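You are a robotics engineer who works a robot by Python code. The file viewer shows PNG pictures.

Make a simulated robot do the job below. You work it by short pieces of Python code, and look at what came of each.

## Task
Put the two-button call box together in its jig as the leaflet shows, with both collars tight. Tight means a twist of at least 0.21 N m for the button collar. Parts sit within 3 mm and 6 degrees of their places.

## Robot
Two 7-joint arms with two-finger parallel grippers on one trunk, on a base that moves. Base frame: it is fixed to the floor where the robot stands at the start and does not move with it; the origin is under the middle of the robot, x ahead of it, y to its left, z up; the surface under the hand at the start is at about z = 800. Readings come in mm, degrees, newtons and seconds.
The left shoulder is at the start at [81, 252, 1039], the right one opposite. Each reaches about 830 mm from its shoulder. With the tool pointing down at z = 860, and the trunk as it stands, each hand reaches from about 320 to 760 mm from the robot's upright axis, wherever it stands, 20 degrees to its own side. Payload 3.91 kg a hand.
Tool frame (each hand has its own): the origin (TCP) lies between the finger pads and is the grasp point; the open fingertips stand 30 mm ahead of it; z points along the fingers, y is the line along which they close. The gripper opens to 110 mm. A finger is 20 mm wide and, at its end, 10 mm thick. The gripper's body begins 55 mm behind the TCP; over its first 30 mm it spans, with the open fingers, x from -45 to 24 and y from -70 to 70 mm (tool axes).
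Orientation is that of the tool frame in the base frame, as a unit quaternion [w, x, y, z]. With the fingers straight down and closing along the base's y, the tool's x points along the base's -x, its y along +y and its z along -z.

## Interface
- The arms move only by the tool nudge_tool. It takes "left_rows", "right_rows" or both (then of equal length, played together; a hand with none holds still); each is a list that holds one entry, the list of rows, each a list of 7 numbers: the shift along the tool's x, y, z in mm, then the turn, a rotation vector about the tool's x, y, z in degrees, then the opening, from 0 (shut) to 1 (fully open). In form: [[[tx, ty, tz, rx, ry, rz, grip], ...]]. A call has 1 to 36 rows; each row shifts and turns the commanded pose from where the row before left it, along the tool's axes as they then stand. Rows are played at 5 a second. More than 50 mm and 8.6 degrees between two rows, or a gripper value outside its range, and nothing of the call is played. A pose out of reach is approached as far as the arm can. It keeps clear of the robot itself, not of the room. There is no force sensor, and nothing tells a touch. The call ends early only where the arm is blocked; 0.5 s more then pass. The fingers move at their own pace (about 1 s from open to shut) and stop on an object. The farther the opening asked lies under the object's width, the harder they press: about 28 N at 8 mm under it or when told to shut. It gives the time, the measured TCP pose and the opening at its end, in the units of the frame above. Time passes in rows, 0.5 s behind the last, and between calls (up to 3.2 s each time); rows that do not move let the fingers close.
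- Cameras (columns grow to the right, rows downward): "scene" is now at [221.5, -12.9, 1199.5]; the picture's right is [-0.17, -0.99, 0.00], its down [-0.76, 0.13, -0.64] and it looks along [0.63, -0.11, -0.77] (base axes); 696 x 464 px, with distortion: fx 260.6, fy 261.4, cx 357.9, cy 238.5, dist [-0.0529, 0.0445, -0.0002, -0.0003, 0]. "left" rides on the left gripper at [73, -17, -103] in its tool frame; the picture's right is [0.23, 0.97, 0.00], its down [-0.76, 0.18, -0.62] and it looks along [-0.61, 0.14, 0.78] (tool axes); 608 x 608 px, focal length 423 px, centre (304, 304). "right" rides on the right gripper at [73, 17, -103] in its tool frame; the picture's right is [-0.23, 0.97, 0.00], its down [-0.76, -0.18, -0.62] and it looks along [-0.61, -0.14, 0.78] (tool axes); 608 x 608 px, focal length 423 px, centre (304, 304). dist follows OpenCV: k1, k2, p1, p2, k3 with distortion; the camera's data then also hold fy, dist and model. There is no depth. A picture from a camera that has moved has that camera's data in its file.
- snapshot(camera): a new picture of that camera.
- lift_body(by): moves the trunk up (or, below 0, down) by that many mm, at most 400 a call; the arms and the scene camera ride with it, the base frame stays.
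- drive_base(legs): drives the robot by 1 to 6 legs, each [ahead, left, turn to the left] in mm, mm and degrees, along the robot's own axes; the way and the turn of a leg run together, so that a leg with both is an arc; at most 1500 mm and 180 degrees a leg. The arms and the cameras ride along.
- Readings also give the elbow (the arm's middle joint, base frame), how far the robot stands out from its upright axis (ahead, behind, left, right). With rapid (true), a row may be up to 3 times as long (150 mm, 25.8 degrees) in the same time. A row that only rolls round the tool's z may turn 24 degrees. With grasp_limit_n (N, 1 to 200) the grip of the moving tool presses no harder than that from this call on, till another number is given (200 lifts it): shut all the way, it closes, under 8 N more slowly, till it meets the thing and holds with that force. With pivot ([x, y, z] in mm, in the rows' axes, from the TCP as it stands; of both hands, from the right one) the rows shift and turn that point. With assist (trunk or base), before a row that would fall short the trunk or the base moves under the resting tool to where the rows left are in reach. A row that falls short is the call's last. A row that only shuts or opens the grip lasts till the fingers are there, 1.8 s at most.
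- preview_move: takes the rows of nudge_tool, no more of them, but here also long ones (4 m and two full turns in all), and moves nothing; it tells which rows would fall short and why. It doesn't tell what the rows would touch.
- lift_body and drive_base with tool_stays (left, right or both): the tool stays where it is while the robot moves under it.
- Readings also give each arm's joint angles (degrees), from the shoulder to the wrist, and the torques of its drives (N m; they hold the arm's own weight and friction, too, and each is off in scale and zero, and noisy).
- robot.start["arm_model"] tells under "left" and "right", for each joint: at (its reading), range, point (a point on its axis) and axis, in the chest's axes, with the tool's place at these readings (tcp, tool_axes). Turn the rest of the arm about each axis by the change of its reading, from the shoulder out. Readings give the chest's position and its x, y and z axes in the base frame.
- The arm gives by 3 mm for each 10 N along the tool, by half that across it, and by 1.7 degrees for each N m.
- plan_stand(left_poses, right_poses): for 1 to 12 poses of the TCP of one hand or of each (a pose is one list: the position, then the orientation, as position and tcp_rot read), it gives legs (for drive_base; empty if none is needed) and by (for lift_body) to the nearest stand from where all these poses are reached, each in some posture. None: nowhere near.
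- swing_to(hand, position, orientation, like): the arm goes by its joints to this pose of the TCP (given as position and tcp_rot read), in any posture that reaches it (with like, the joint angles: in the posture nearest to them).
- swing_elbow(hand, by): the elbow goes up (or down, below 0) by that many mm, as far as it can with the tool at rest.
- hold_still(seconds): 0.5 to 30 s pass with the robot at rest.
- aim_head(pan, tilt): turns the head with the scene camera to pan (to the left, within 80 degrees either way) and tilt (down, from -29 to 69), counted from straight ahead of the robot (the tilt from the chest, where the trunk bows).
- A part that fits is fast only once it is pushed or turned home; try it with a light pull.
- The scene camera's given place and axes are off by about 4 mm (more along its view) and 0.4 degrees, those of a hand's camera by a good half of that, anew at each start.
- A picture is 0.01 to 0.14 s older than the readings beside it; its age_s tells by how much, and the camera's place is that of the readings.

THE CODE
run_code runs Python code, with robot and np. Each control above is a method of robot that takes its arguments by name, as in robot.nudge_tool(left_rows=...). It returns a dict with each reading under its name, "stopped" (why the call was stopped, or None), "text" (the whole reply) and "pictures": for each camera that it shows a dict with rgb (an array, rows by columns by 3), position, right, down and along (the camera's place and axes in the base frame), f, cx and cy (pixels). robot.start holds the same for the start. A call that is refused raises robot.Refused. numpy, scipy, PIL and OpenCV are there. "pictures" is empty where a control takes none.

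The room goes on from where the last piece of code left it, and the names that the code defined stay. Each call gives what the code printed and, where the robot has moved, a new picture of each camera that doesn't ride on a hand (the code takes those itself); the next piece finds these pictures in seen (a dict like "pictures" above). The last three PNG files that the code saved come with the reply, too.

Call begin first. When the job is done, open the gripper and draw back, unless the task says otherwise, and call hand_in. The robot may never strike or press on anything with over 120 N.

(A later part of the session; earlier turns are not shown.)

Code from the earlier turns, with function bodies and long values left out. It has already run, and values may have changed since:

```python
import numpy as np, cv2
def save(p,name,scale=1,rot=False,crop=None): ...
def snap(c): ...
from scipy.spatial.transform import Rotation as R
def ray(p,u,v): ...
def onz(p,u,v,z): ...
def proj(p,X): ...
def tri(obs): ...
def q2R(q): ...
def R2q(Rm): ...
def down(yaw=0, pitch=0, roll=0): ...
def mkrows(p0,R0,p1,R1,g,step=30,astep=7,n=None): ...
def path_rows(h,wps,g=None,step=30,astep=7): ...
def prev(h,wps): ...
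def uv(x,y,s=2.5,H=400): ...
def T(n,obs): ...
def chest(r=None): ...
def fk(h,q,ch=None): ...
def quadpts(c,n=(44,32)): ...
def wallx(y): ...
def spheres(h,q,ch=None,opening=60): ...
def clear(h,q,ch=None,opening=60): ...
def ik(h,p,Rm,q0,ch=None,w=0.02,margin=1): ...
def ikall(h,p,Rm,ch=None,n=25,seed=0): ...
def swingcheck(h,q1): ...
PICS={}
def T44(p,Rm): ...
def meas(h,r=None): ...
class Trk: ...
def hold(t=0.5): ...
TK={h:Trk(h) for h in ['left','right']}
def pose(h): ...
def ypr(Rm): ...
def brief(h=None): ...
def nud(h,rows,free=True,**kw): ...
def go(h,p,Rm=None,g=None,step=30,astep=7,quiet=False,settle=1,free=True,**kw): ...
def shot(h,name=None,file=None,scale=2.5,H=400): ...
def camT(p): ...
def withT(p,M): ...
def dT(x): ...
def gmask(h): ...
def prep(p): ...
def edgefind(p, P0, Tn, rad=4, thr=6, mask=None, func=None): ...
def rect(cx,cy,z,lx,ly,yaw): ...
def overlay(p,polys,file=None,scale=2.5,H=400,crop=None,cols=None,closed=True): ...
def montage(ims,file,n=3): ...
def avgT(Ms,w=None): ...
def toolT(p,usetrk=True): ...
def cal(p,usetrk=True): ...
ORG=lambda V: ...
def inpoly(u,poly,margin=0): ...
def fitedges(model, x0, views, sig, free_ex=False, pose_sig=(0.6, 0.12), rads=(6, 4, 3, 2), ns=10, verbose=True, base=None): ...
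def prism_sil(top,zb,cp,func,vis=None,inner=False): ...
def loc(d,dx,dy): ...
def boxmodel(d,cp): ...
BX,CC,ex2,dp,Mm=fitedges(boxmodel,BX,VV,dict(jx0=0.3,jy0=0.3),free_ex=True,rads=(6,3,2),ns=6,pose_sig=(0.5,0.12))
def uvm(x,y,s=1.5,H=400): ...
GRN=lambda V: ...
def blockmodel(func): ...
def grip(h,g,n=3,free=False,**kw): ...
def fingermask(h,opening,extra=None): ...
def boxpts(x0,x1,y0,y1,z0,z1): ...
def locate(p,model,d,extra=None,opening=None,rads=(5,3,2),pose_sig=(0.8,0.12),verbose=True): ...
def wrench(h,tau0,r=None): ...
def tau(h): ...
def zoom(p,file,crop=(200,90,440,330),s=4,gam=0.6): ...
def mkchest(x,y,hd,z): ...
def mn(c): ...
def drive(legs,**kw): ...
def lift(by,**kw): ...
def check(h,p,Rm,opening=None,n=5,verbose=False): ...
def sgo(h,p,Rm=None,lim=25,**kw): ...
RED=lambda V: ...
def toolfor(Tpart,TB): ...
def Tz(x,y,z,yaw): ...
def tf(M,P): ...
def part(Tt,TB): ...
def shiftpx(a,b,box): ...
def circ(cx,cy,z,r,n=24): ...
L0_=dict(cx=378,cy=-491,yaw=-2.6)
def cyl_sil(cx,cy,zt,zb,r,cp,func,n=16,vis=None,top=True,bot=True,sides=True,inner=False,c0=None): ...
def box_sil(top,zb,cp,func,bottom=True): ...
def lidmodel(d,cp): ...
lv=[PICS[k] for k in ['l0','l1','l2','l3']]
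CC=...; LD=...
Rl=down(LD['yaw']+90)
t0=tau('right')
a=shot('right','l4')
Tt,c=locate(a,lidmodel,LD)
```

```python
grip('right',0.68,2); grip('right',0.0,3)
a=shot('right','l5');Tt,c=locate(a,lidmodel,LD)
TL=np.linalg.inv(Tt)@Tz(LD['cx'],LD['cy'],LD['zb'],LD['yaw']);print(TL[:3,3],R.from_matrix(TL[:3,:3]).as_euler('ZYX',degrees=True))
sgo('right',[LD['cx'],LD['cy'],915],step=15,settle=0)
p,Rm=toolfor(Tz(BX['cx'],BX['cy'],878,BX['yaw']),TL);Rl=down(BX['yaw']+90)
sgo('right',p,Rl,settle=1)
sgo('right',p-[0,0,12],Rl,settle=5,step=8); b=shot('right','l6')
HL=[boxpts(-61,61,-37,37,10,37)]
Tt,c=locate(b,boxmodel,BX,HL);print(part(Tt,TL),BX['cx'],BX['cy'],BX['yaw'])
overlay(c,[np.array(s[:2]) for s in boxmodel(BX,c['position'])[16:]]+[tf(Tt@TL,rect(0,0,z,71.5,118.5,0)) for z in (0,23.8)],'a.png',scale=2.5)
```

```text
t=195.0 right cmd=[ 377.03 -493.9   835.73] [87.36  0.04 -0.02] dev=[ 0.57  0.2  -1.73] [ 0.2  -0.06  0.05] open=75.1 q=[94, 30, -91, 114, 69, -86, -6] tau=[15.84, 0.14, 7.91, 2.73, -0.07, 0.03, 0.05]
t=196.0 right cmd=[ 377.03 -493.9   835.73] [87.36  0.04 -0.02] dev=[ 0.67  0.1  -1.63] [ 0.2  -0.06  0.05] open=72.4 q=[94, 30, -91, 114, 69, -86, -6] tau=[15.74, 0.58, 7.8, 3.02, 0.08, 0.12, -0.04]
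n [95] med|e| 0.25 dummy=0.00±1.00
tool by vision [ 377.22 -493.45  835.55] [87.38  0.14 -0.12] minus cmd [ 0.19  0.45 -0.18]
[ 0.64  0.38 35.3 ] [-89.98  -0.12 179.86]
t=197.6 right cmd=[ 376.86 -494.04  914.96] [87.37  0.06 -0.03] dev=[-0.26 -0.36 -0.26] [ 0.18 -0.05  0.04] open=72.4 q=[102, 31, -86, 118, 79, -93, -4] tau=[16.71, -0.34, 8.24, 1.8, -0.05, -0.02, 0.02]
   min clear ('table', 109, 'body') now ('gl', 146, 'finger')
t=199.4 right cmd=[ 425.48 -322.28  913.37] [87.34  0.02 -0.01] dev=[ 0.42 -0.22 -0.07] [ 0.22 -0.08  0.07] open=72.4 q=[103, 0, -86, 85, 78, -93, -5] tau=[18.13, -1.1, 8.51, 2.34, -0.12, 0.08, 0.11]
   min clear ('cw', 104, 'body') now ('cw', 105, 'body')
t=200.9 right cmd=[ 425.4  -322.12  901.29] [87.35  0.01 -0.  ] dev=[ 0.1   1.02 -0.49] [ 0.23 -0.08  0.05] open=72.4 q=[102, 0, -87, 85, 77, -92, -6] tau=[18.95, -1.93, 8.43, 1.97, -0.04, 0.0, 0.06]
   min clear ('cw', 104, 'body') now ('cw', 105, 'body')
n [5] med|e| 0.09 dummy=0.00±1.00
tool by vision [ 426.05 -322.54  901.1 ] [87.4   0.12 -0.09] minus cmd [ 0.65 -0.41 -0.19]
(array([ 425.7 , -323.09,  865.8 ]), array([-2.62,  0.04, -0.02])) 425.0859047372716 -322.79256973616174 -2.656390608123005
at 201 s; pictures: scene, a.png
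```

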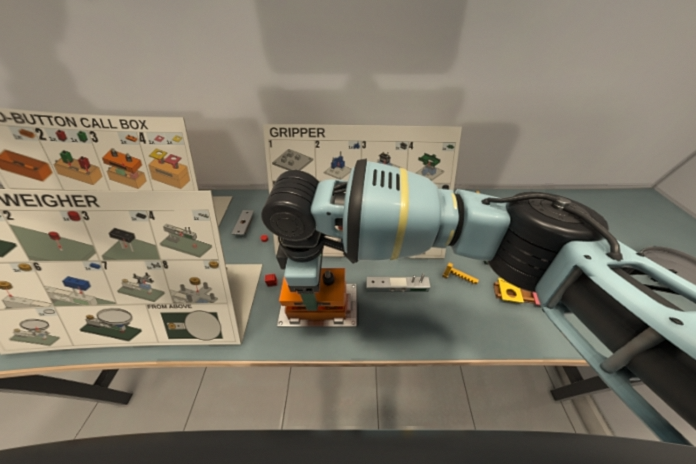

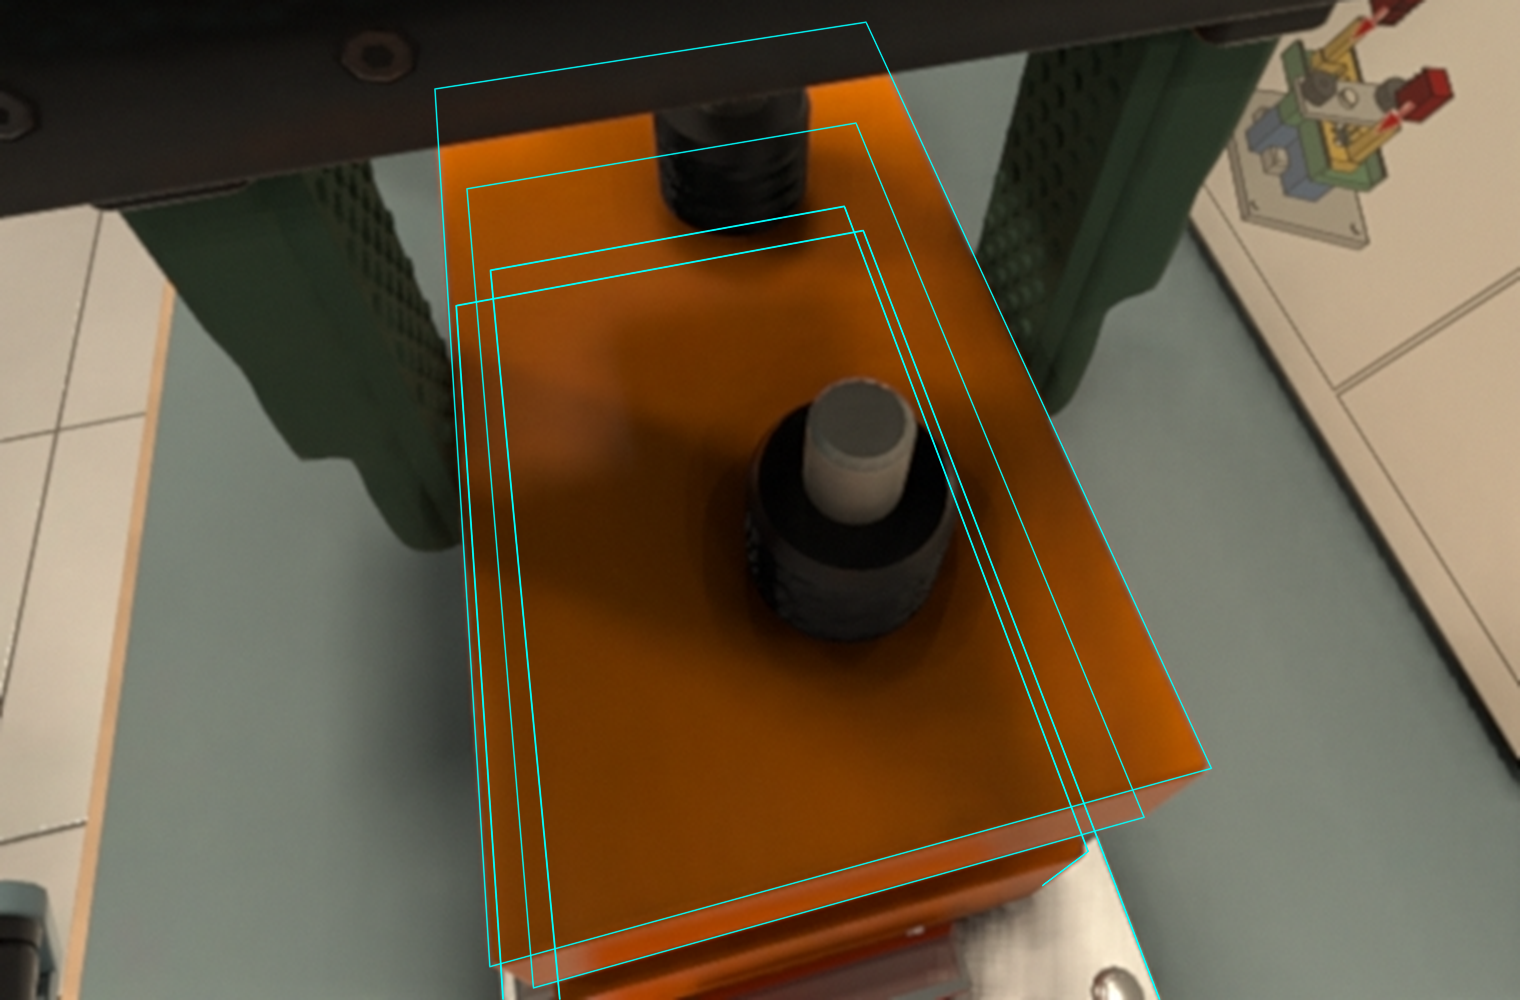

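```python
p,_=toolfor(Tz(BX['cx']-0.3,BX['cy']+0.2,849,BX['yaw']),TL)
sgo('right',p,Rl,settle=5,step=6); b=shot('right','l7')
c=cal(b);Tt=toolT(b);print(part(Tt,TL))
overlay(c,[rect(BX['cx'],BX['cy'],z,71.3,118.2,BX['yaw']) for z in (842,804.5)]+[tf(Tt@TL,rect(0,0,z,71.5,118.5,0)) for z in (0,)],'a.png',scale=4,crop=(90,0,440,150),cols=[(0,255,255),(0,255,255),(255,0,255)])
zoom(b,'b.png',crop=(90,0,440,150))
s=shot('scene');save(s,'s.png',8,crop=(260,240,380,340))
```

```text
t=202.6 right cmd=[ 425.15 -322.05  884.31] [87.34  0.01 -0.01] dev=[ 0.35 -0.05 -0.31] [ 0.23 -0.08  0.06] open=72.4 q=[100, 0, -88, 84, 76, -91, -6] tau=[18.49, -1.44, 8.52, 1.93, -0.06, -0.02, 0.04]
   min clear ('gl', 98, 'finger') now ('gl', 99, 'finger')
(array([ 425.37, -322.36,  848.91]), array([-2.65,  0.06,  0.02]))
at 203 s; pictures: scene, a.png, b.png, s.png
```

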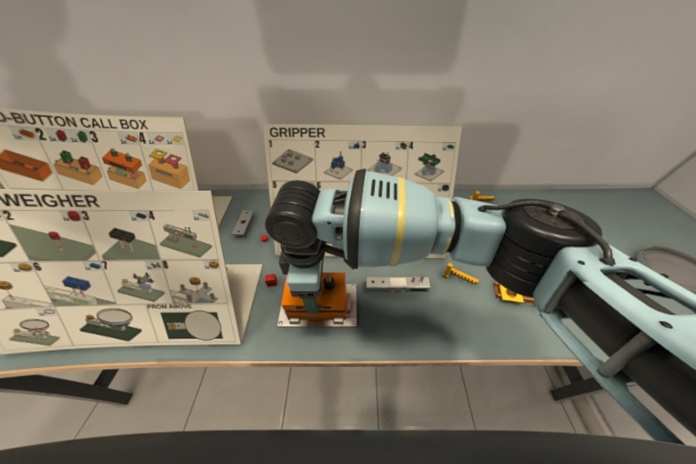

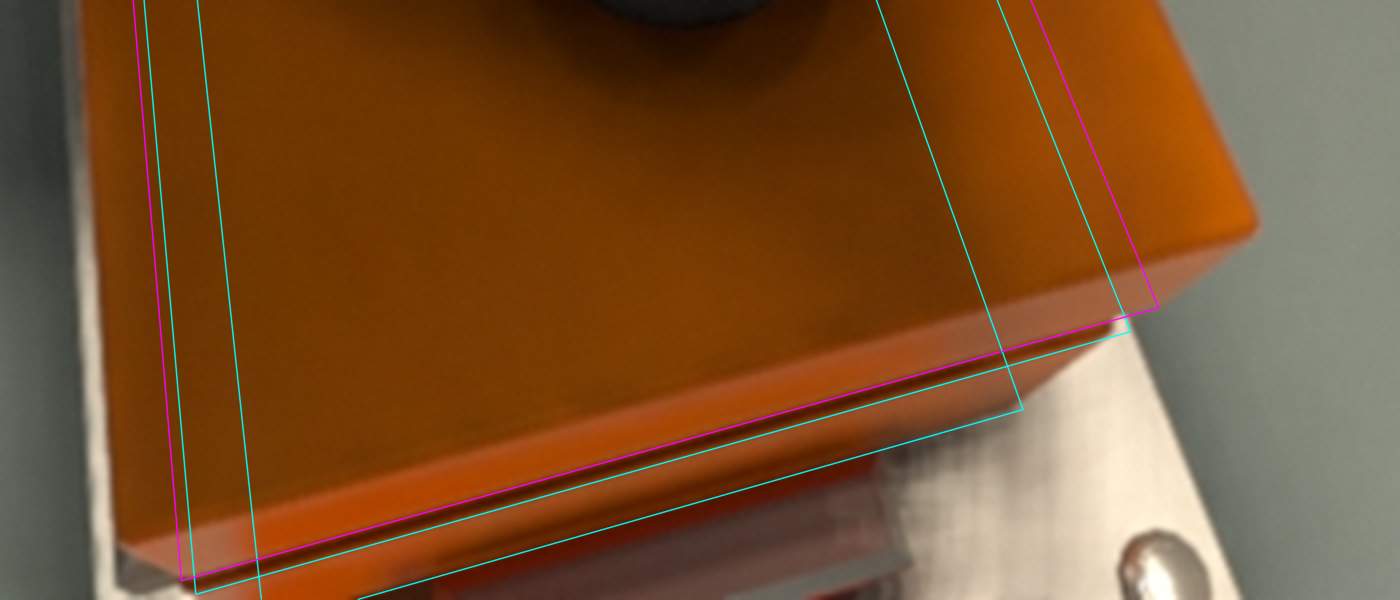

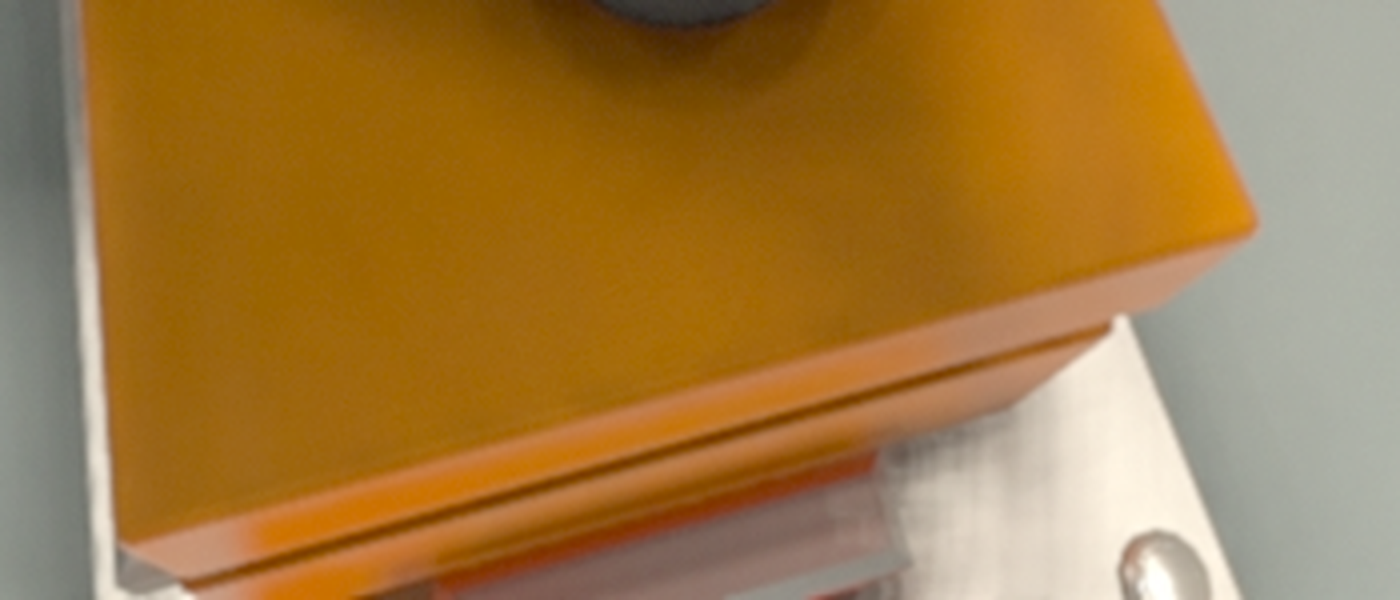

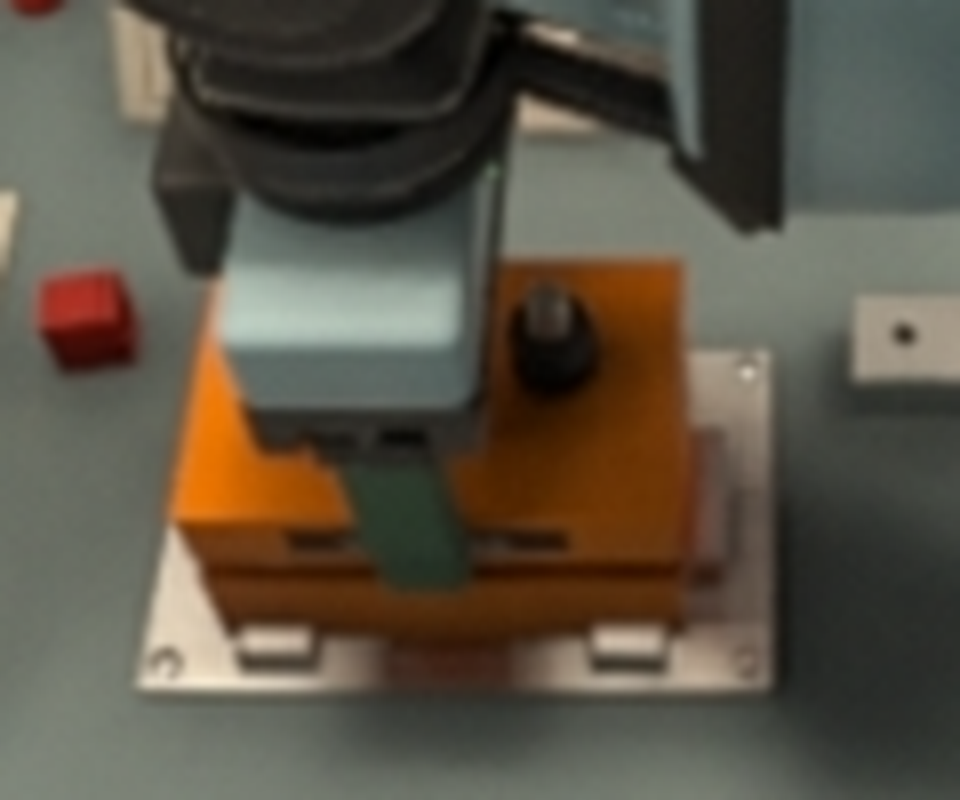

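```python
p0=pose('right')[0]+[-1.0,0.2,0]
go('right',p0,settle=3);t0=tau('right');ims=[]
for dz in (2,4,6,8,10,13,16):
    go('right',p0-[0,0,dz],step=2,settle=3,free=False); b=shot('right')
    F=wrench('right',t0);print('   lid bottom',meas('right')[0][2]-35.3,'F',F);ims.append(zoom(b,None,crop=(90,0,440,150),s=2.5))
    if F[2]<-4 and meas('right')[0][2]-35.3>843.5: break
    if F[2]<-14: break
montage(ims,'m.png',2)
```

```text
t=203.5 right cmd=[ 424.28 -321.88  884.27] [87.33  0.02 -0.01] dev=[ 1.12 -0.32 -0.57] [ 0.22 -0.07  0.07] open=72.4 q=[101, 0, -89, 84, 76, -90, -6] tau=[18.52, -2.04, 8.33, 2.31, -0.09, -0.05, 0.06]
t=204.4 right cmd=[ 424.15 -321.85  882.31] [87.33  0.02 -0.01] dev=[ 0.45 -0.65  0.39] [ 0.22 -0.07  0.07] open=72.4 q=[101, 0, -89, 84, 76, -90, -6] tau=[17.99, -1.95, 8.0, 1.83, -0.12, 0.09, 0.0]
   lid bottom 847.4000000000001 F [ 0.45  0.64 -1.72]
t=205.3 right cmd=[ 424.15 -321.85  880.31] [87.33  0.02 -0.01] dev=[ 1.35  0.45 -0.31] [ 0.22 -0.07  0.07] open=72.4 q=[100, 0, -89, 84, 76, -89, -6] tau=[18.38, -1.87, 8.26, 2.07, -0.07, -0.03, 0.07]
   lid bottom 844.7 F [ 0.05  0.05 -0.43]
t=206.2 right cmd=[ 424.15 -321.85  878.31] [87.33  0.02 -0.01] dev=[ 0.85 -1.45 -0.01] [ 0.22 -0.07  0.07] open=72.4 q=[100, 0, -89, 84, 76, -89, -6] tau=[18.07, -2.29, 8.23, 1.91, -0.01, -0.08, 0.0]
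   lid bottom 843.0 F [-0.29 -0.05 -0.64]
t=207.1 right cmd=[ 424.15 -321.85  876.31] [87.33  0.02 -0.01] dev=[-0.35  0.15  0.29] [ 0.22 -0.07  0.07] open=72.4 q=[100, 0, -89, 84, 75, -89, -6] tau=[17.94, -1.68, 8.2, 2.05, -0.04, 0.05, 0.02]
   lid bottom 841.3000000000001 F [ 0.03  0.41 -1.17]
t=208.0 right cmd=[ 424.15 -321.85  874.31] [87.33  0.02 -0.01] dev=[-0.45  0.15  2.19] [ 0.22 -0.07  0.07] open=72.4 q=[100, 0, -89, 84, 75, -89, -6] tau=[15.97, -2.22, 6.44, 2.39, 0.36, 0.02, 0.01]
   lid bottom 841.2 F [-2.1   0.6  -5.53]
t=209.1 right cmd=[ 424.15 -321.85  871.31] [87.33  0.02 -0.01] dev=[-0.45  0.25  5.19] [ 0.22 -0.07  0.07] open=72.4 q=[100, 0, -89, 84, 75, -89, -6] tau=[13.34, -2.72, 5.05, 1.91, 0.27, 0.71, 0.08]
   lid bottom 841.2 F [ -1.01   4.11 -12.53]
t=210.2 right cmd=[ 424.15 -321.85  868.31] [87.33  0.02 -0.01] dev=[ 0.25 -0.95  9.09] [ 0.22 -0.07  0.07] open=72.4 q=[100, 0, -89, 84, 75, -89, -6] tau=[11.35, -2.28, 3.23, 1.12, -0.06, 0.86, 0.04]
   lid bottom 842.1 F [  0.74   4.74 -18.88]
at 210 s; pictures: scene, m.png
```

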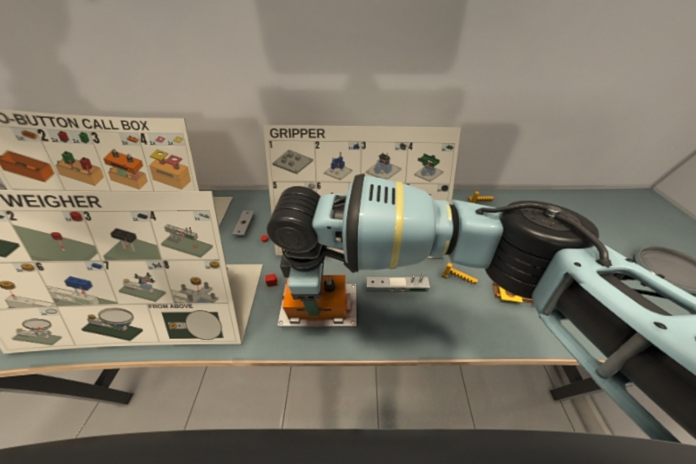

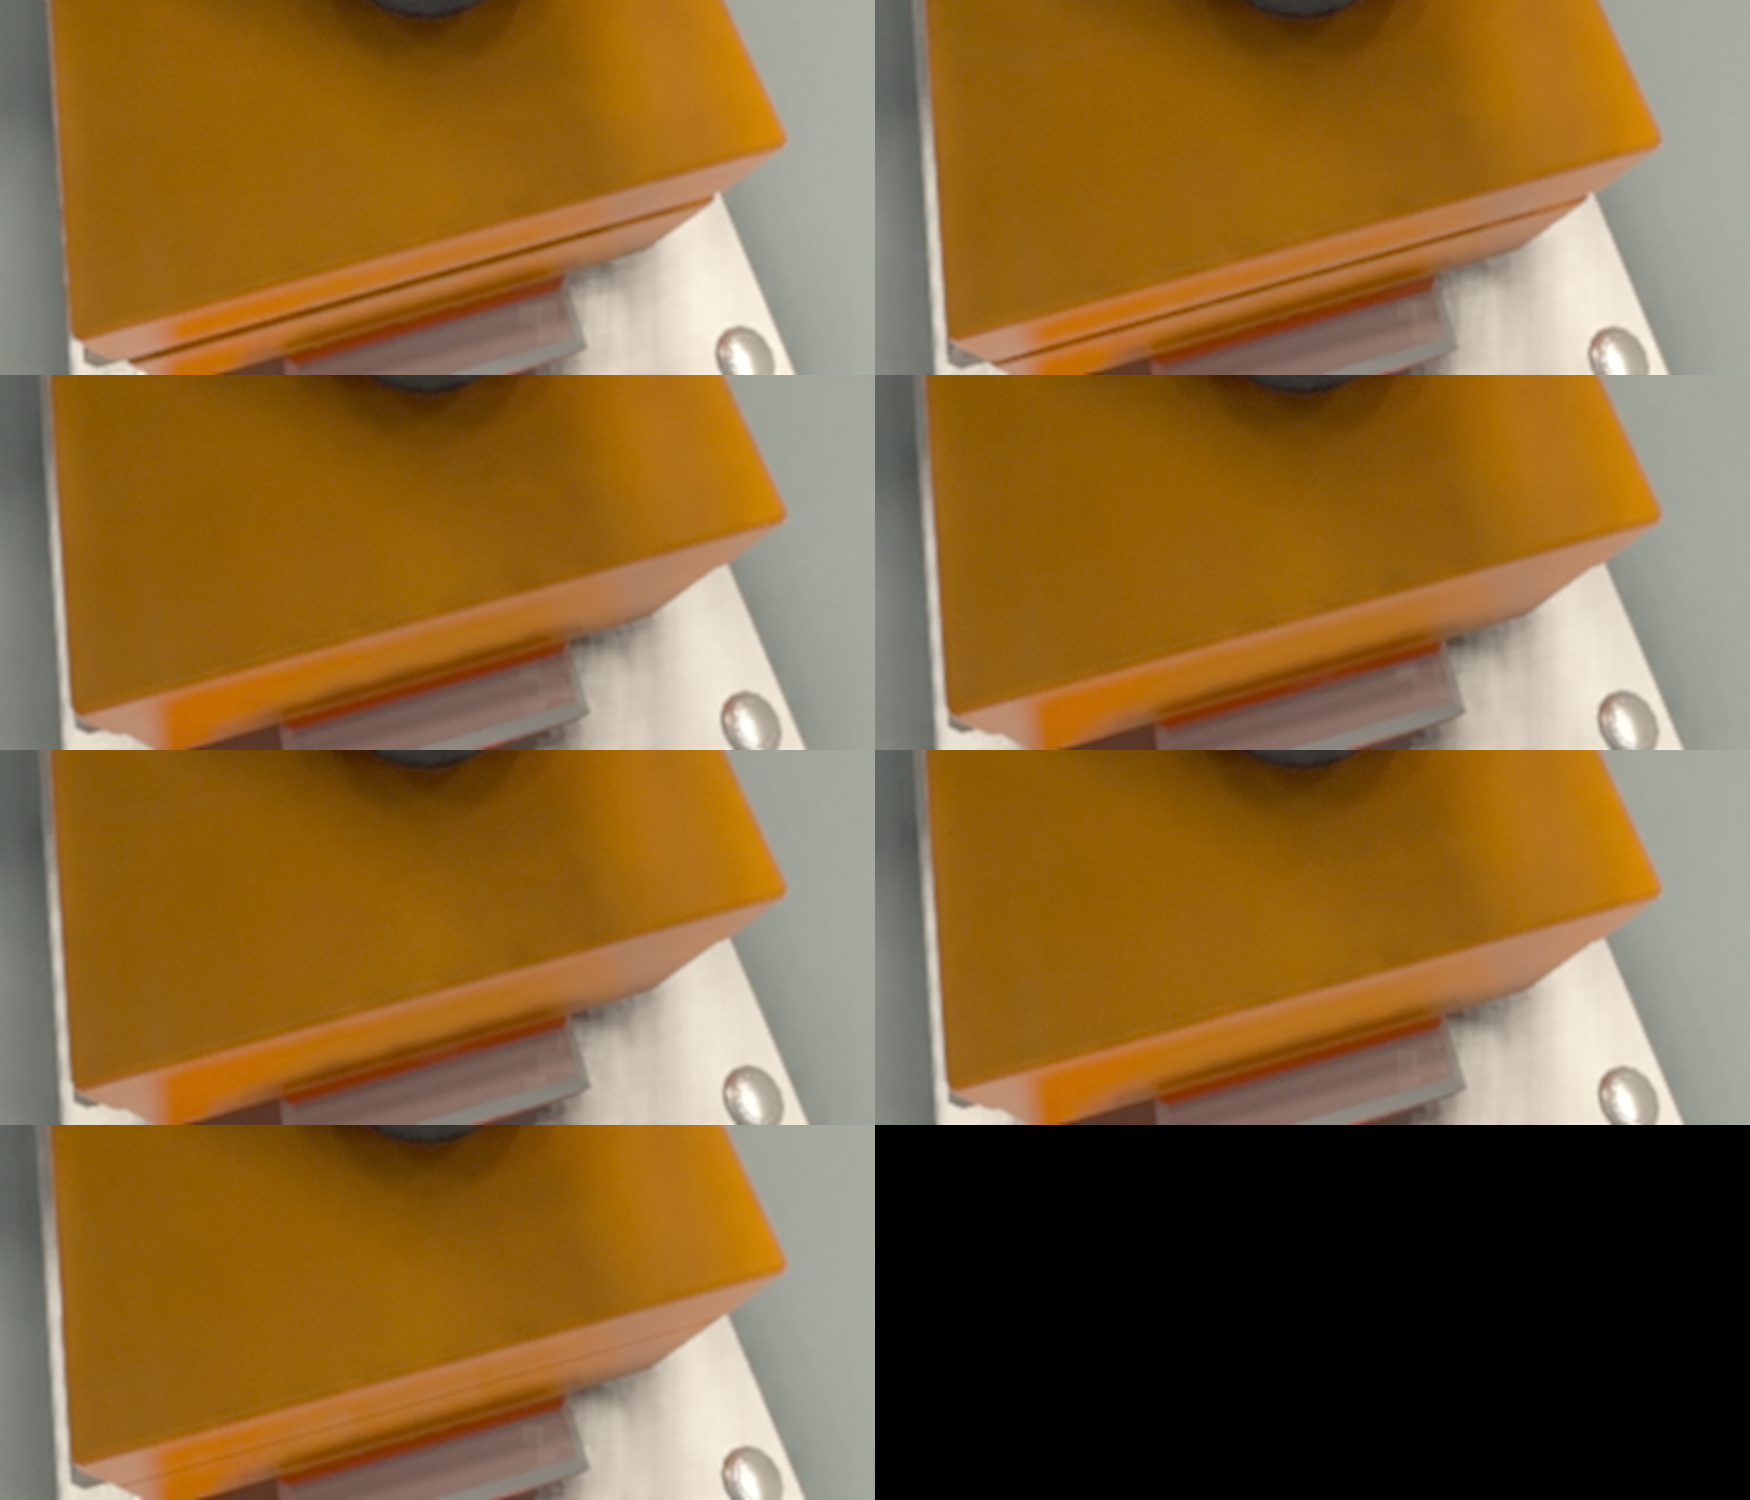

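```python
ims=[];ps=[]
for z in (866,876.5,879):
    go('right',[p0[0],p0[1],z],step=3,settle=3,free=False); b=shot('right'); print(wrench('right',t0)); ps.append(b);ims.append(zoom(b,None,crop=(90,0,440,150),s=3))
print('jig screw',shiftpx(ps[1],ps[2],(125,13,160,40)))
montage(ims,'m.png',1)
```

```text
t=211.1 right cmd=[ 424.15 -321.85  866.  ] [87.33  0.02 -0.01] dev=[ 0.25 -0.85 11.4 ] [ 0.22 -0.07  0.07] open=72.4 q=[100, -1, -89, 84, 75, -89, -6] tau=[10.08, -2.0, 2.28, 0.81, -0.23, 1.32, 0.06]
[  2.04   6.87 -23.3 ]
t=212.6 right cmd=[ 424.15 -321.85  876.5 ] [87.33  0.02 -0.01] dev=[ 0.05 -0.95  1.1 ] [ 0.29 -0.32  0.07] open=72.4 q=[100, 0, -89, 84, 75, -89, -6] tau=[17.07, -2.35, 7.74, 2.47, 0.46, -0.17, 0.04]
[-2.67 -0.31 -1.52]
t=213.5 right cmd=[ 424.15 -321.85  879.  ] [87.33  0.02 -0.01] dev=[ 1.75 -0.95 -0.4 ] [ 0.22 -0.07  0.07] open=72.4 q=[100, 0, -89, 84, 75, -90, -6] tau=[18.73, -1.75, 8.8, 2.05, -0.04, 0.05, 0.03]
[0.1  0.37 0.69]
jig screw [ 2.13 -0.46  0.99]
at 214 s; pictures: scene, m.png
```

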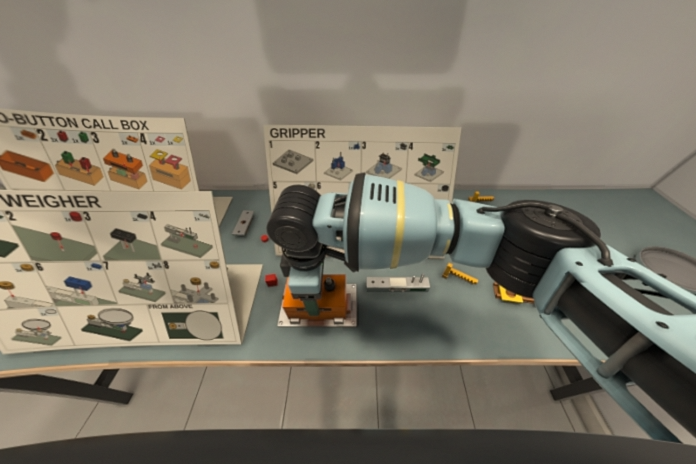

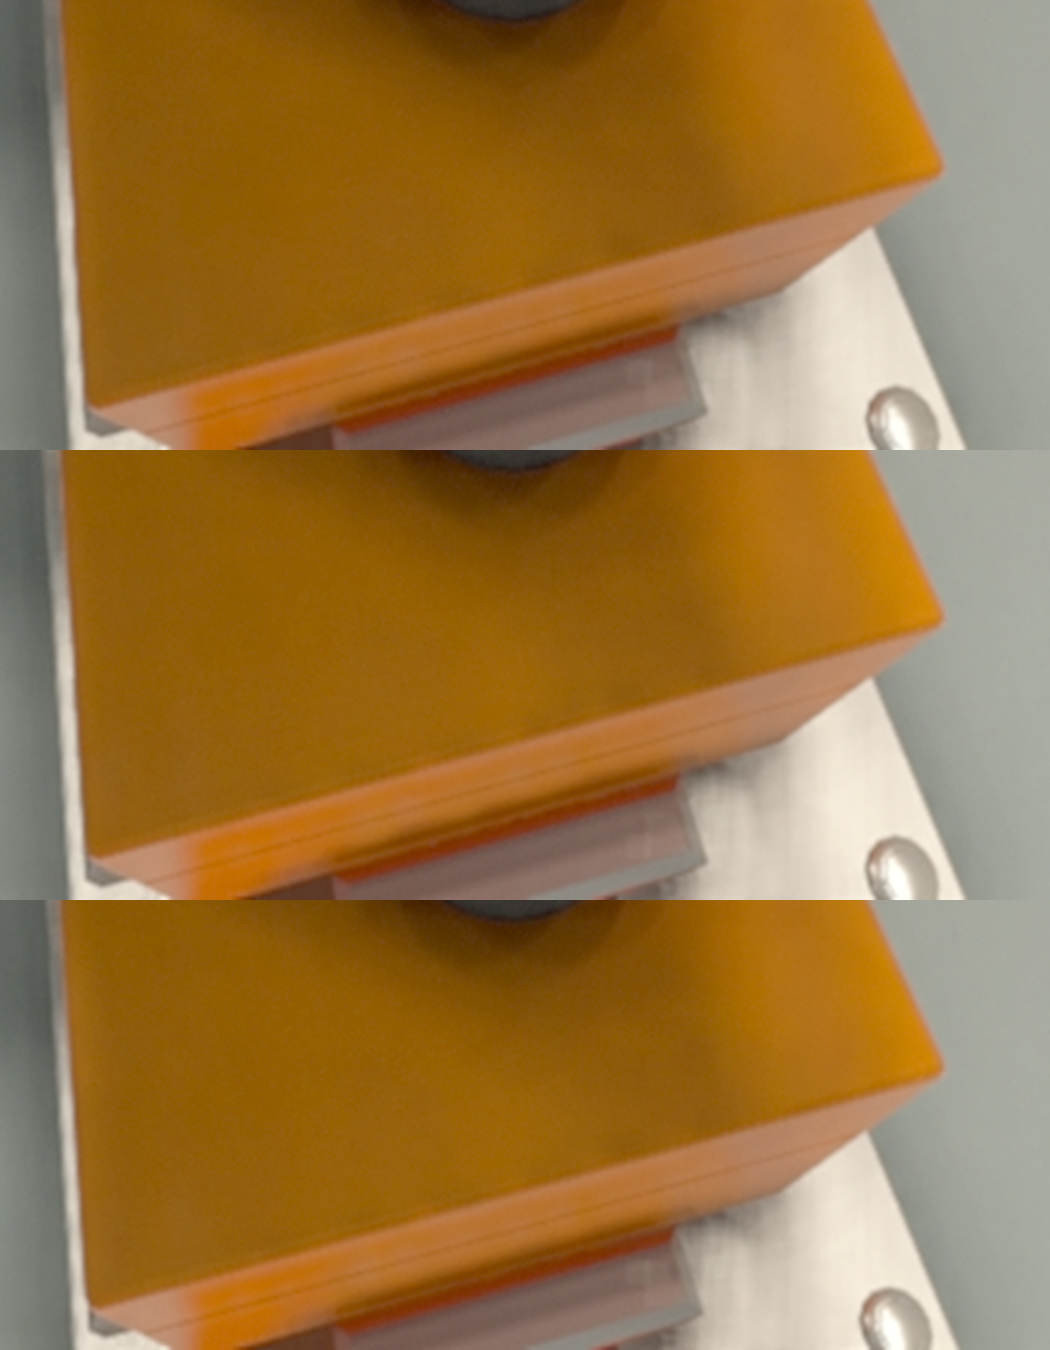

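```python
go('right',[p0[0],p0[1],881.2],step=3,settle=3,free=False); b=shot('right'); print(wrench('right',t0)); zoom(b,'a.png',crop=(90,0,440,150),s=3)
go('right',[p0[0],p0[1],874],step=2,settle=2,free=False); print(wrench('right',t0))
go('right',[p0[0],p0[1],876.5],step=3,settle=1,free=False)
grip('right',0.8,3)
go('right',[p0[0],p0[1],950],step=15,settle=0)
sgo('right',[425,-345,970],down(87),g=1.0,settle=5); shot('right','m0')
sgo('right',[430,-335,970],down(140),settle=5); shot('right','m1')
sgo('right',[420,-335,970],down(40),settle=5); shot('right','m2')
sgo('right',[410,-330,965],down(-2.6,5),settle=5); shot('right','m3')
def asmmodel(d,cp):
    S=box_sil(rect(d['cx'],d['cy'],d['zt'],d['bx'],d['by'],d['yaw']),d['zb'],cp,ORG,bottom=False)
    for s in (1,-1):
        X,Y=loc(d,d['sx'],s*d['sy'])
        st=lambda c,P,X=X,Y=Y:~inpoly(P,cv2.convexHull(proj(c,np.r_[circ(X,Y,d['zt']+16,6),circ(X,Y,d['zt']+29,6)]).astype(np.float32))[:,0],-3)
        if d.get('bush',1)>0.5: S+=cyl_sil(X,Y,d['zt']+15.9,d['zt'],d['rb'],cp,lambda V:-ORG(V),vis=st)
    top=rect(d['cx'],d['cy'],d['zt'],d['bx'],d['by'],d['yaw']);bot=top.copy();bot[:,2]=804.5
    vis2=lambda c,P:~inpoly(P,cv2.convexHull(proj(c,np.r_[top,bot]).astype(np.float32))[:,0],-5)
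    J=rect(BX['cx'],BX['cy']-0.1,BX['zj'],BX['jx'],BX['jy'],BX['yaw'])
    for i in range(4): S.append((J[i],J[(i+1)%4],None,J.mean(0),vis2))
    return S
mv=[PICS[k] for k in ['m0','m1','m2','m3']]
AS,CC,_,dp,_=fitedges(asmmodel,dict(cx=425,cy=-322.8,yaw=-2.66,zt=865.8,zb=820,bx=71.5,by=118.45,sx=6.1,sy=28.85,rb=10.7),mv,dict(zb=0.001,bx=0.2,by=0.2,sx=0.1,sy=0.1),rads=(5,3,2));print(dp)
montage([overlay(c,[np.array(s[:2]) for s in asmmodel(AS,c['position'])],scale=1.5) for c in CC],'m.png',2)
```

```text
t=214.4 right cmd=[ 424.15 -321.85  881.2 ] [87.33  0.02 -0.01] dev=[ 1.15  1.05 -0.7 ] [ 0.22 -0.07  0.07] open=72.4 q=[100, 0, -89, 84, 76, -90, -6] tau=[18.71, -1.96, 8.63, 2.24, -0.06, 0.06, 0.04]
[0.08 0.48 0.45]
t=215.7 right cmd=[ 424.15 -321.85  874.  ] [87.33  0.02 -0.01] dev=[ 1.25 -0.25  2.  ] [ 0.22 -0.23  0.07] open=72.4 q=[100, 0, -89, 84, 75, -89, -6] tau=[15.22, -2.41, 5.97, 2.46, 0.48, 0.15, 0.05]
[-2.56  1.33 -7.24]
t=216.2 right cmd=[ 424.15 -321.85  876.5 ] [87.33  0.02 -0.01] dev=[ 1.25 -0.25 -0.4 ] [ 0.22 -0.23  0.07] open=72.4 q=[100, 0, -89, 84, 75, -90, -6] tau=[15.99, -2.22, 7.36, 2.72, 0.38, 0.13, 0.05]
t=217.2 right cmd=[ 424.15 -321.85  876.5 ] [87.33  0.02 -0.01] dev=[-0.55  0.05 -2.2 ] [ 0.22 -0.23  0.07] open=87.7 q=[100, 0, -89, 84, 75, -89, -6] tau=[17.65, -1.46, 8.38, 2.09, -0.06, 0.01, 0.05]
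t=218.6 right cmd=[ 424.26 -322.05  950.03] [87.32  0.04 -0.02] dev=[ 1.04 -2.15 -0.13] [ 0.19 -0.22  0.09] open=87.7 q=[106, 0, -84, 86, 81, -96, -4] tau=[18.11, -1.39, 8.34, 1.43, -0.05, -0.05, 0.1]
t=220.1 right cmd=[ 425.11 -345.01  969.87] [86.98  0.    0.03] dev=[ 0.69  0.11 -1.67] [ 0.25  0.21 -0.22] open=109.3 q=[107, 4, -82, 90, 83, -98, -4] tau=[18.22, -1.11, 8.4, 1.08, -0.07, -0.01, 0.01]
   min clear ('cw', 109, 'body') now ('gl', 122, 'finger')
t=222.8 right cmd=[ 429.96 -335.    970.02] [140.   0.  -0.] dev=[-0.66  0.1   0.28] [ 0.04  0.1  -0.13] open=109.3 q=[109, 2, -84, 88, 84, -96, -58] tau=[17.96, -1.09, 8.35, 1.17, -0.05, 0.02, 0.04]
   min clear ('cw', 89, 'body') now ('cw', 91, 'body')
t=226.9 right cmd=[ 419.91 -334.98  969.98] [40.02  0.01  0.  ] dev=[-0.91  0.38 -0.48] [ 0.25 -0.02  0.22] open=109.3 q=[106, 2, -80, 90, 81, -100, 44] tau=[18.55, -0.61, 8.23, 1.49, -0.09, 0.01, 0.04]
   min clear ('cw', 94, 'body') now ('cw', 103, 'body')
t=229.4 right cmd=[ 409.98 -329.9   964.97] [-2.6   4.99 -0.01] dev=[-0.38  1.6  -0.27] [ 0.01  0.18 -0.04] open=109.3 q=[104, 1, -80, 94, 76, -100, 90] tau=[17.75, -1.07, 8.26, 1.75, -0.13, 0.06, -0.01]
   min clear ('cw', 88, 'finger') now ('cw', 88, 'finger')
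n [89, 86, 87, 98] med|e| 0.19 cx=424.77±0.10 cy=-322.31±0.11 yaw=-2.66±0.09 zt=864.83±0.30 bx=71.48±0.12 by=118.45±0.13 sx=6.10±0.06 sy=28.90±0.05 rb=10.69±0.04
[[ 0.21  0.48  0.4  -0.05 -0.04  0.04]
 [-0.15  0.03  0.29  0.07 -0.07  0.05]
 [ 0.1   0.01  0.4   0.    0.08 -0.01]
 [-0.01 -0.35  0.06  0.1  -0.02 -0.01]]
at 229 s; pictures: scene, a.png, m.png
```

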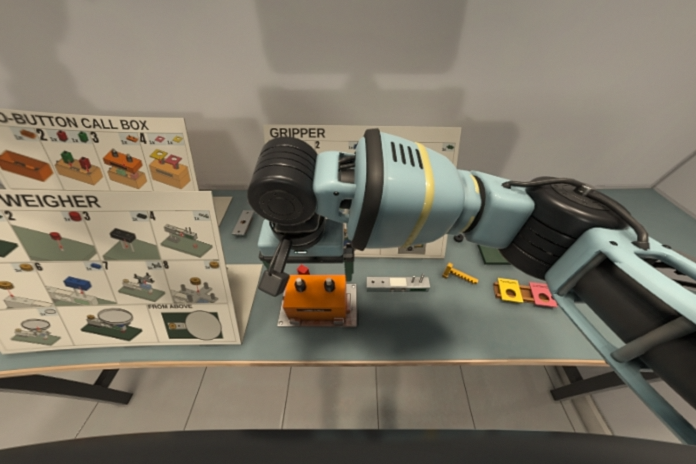

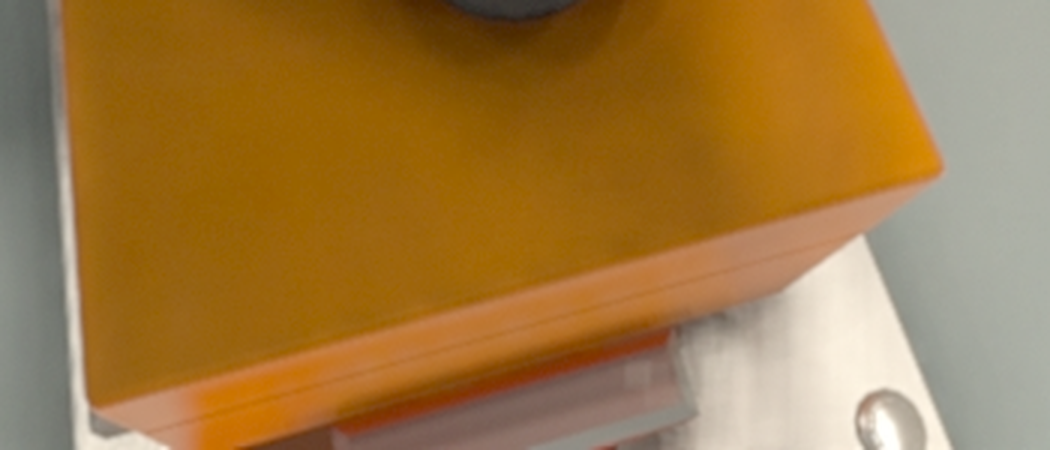

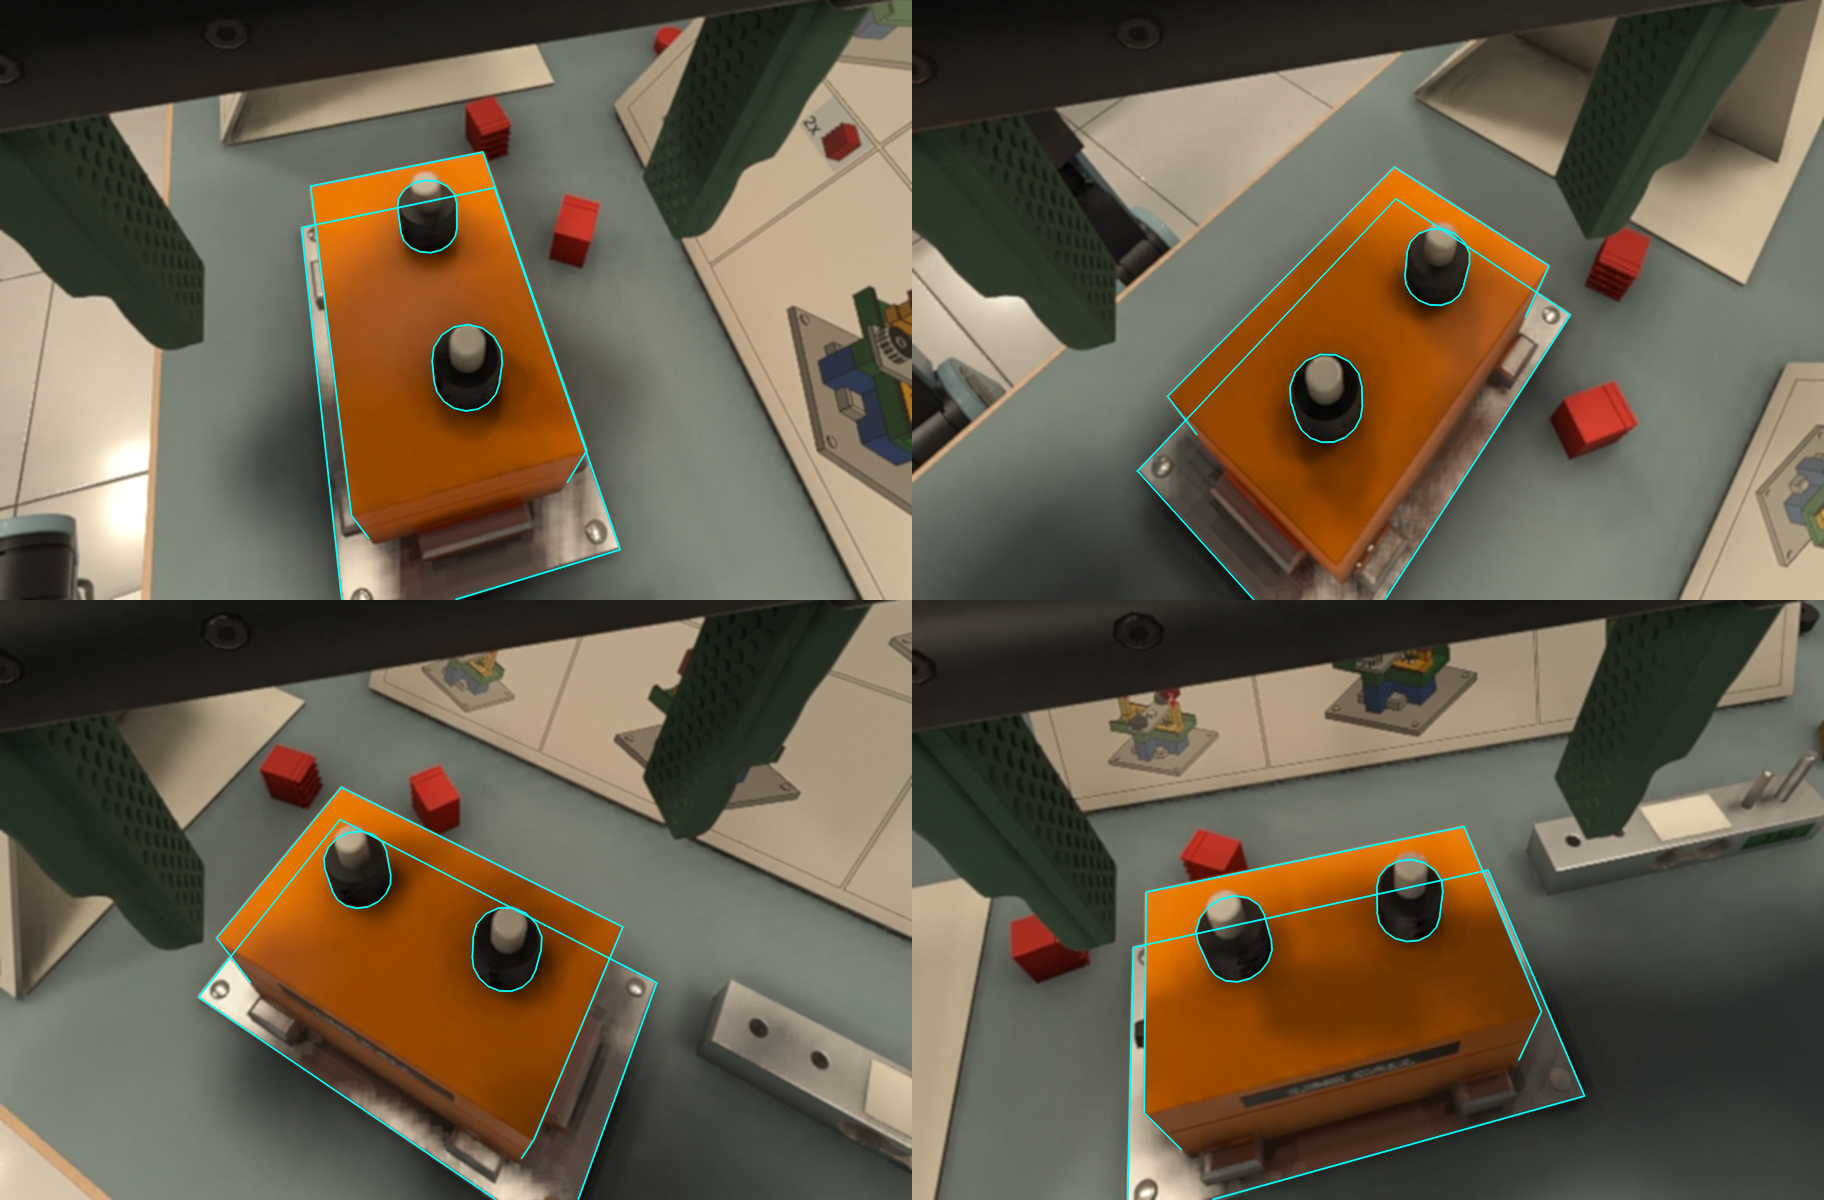

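```python
BL=np.array(loc(AS,AS['sx'],AS['sy']));BR=np.array(loc(AS,AS['sx'],-AS['sy']));print(BL,BR)
sgo('right',[400,-560,970],down(0),settle=0)
sgo('right',[420,-780,920],down(0),settle=5); shot('right','p0')
sgo('right',[425,-785,915],down(75),settle=5); shot('right','p1')
sgo('right',[430,-780,915],down(165),settle=5); shot('right','p2')
sgo('right',[420,-790,890],down(75,25),settle=5); shot('right','p3')
montage([overlay(cal(PICS[k]),[[[425,-747,811]],[[410.6,-816,811]]],scale=1.5) for k in ['p0','p1','p2','p3']],'m.png',2)
```

```text
[ 432.2  -293.73] [ 429.52 -351.46]
t=231.5 right cmd=[ 399.95 -560.11  969.81] [-0.   -0.    0.03] dev=[-0.85 -1.59 -2.11] [-0.03  0.11  0.12] open=109.3 q=[104, 41, -78, 118, 86, -98, 74] tau=[16.46, 0.75, 7.82, 1.14, -0.01, -0.05, 0.08]
   min clear ('cw', 134, 'finger') now ('gl', 181, 'finger')
t=234.2 right cmd=[ 419.86 -780.02  920.01] [-0.02 -0.01 -0.  ] dev=[-0.66 -0.18  0.09] [0.   0.11 0.02] open=109.3 q=[97, 68, -77, 109, 83, -89, 37] tau=[13.68, 3.57, 8.23, 1.28, -0.05, 0.02, 0.03]
   min clear ('gl', 155, 'finger') now ('gl', 166, 'finger')
t=237.5 right cmd=[ 424.8  -785.03  914.84] [74.97  0.01  0.01] dev=[-0.8  -0.47 -0.94] [ 0.    0.15 -0.25] open=109.3 q=[98, 68, -79, 107, 83, -88, -39] tau=[13.85, 3.26, 8.04, 1.25, -0.04, 0.0, 0.06]
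   min clear ('table', 172, 'body') now ('table', 171, 'body')
t=241.2 right cmd=[ 429.98 -780.02  914.96] [165.  -0.  -0.] dev=[-0.08 -0.38 -0.66] [-0.24 -0.08 -0.06] open=109.3 q=[100, 67, -81, 107, 83, -87, -128] tau=[13.77, 3.41, 8.32, 1.05, -0.08, 0.0, 0.07]
   min clear ('gl', 141, 'finger') now ('gl', 148, 'finger')
t=245.1 right cmd=[ 420.19 -790.01  889.98] [75.02 25.    0.  ] dev=[ 1.61 -0.29 -0.18] [-0.03  0.09 -0.06] open=109.3 q=[89, 76, -77, 102, 103, -66, -58] tau=[12.03, 5.45, 8.23, 1.32, 0.24, 0.26, 0.06]
   min clear ('table', 134, 'cam') now ('table', 133, 'cam')
at 245 s; pictures: scene, m.png
```

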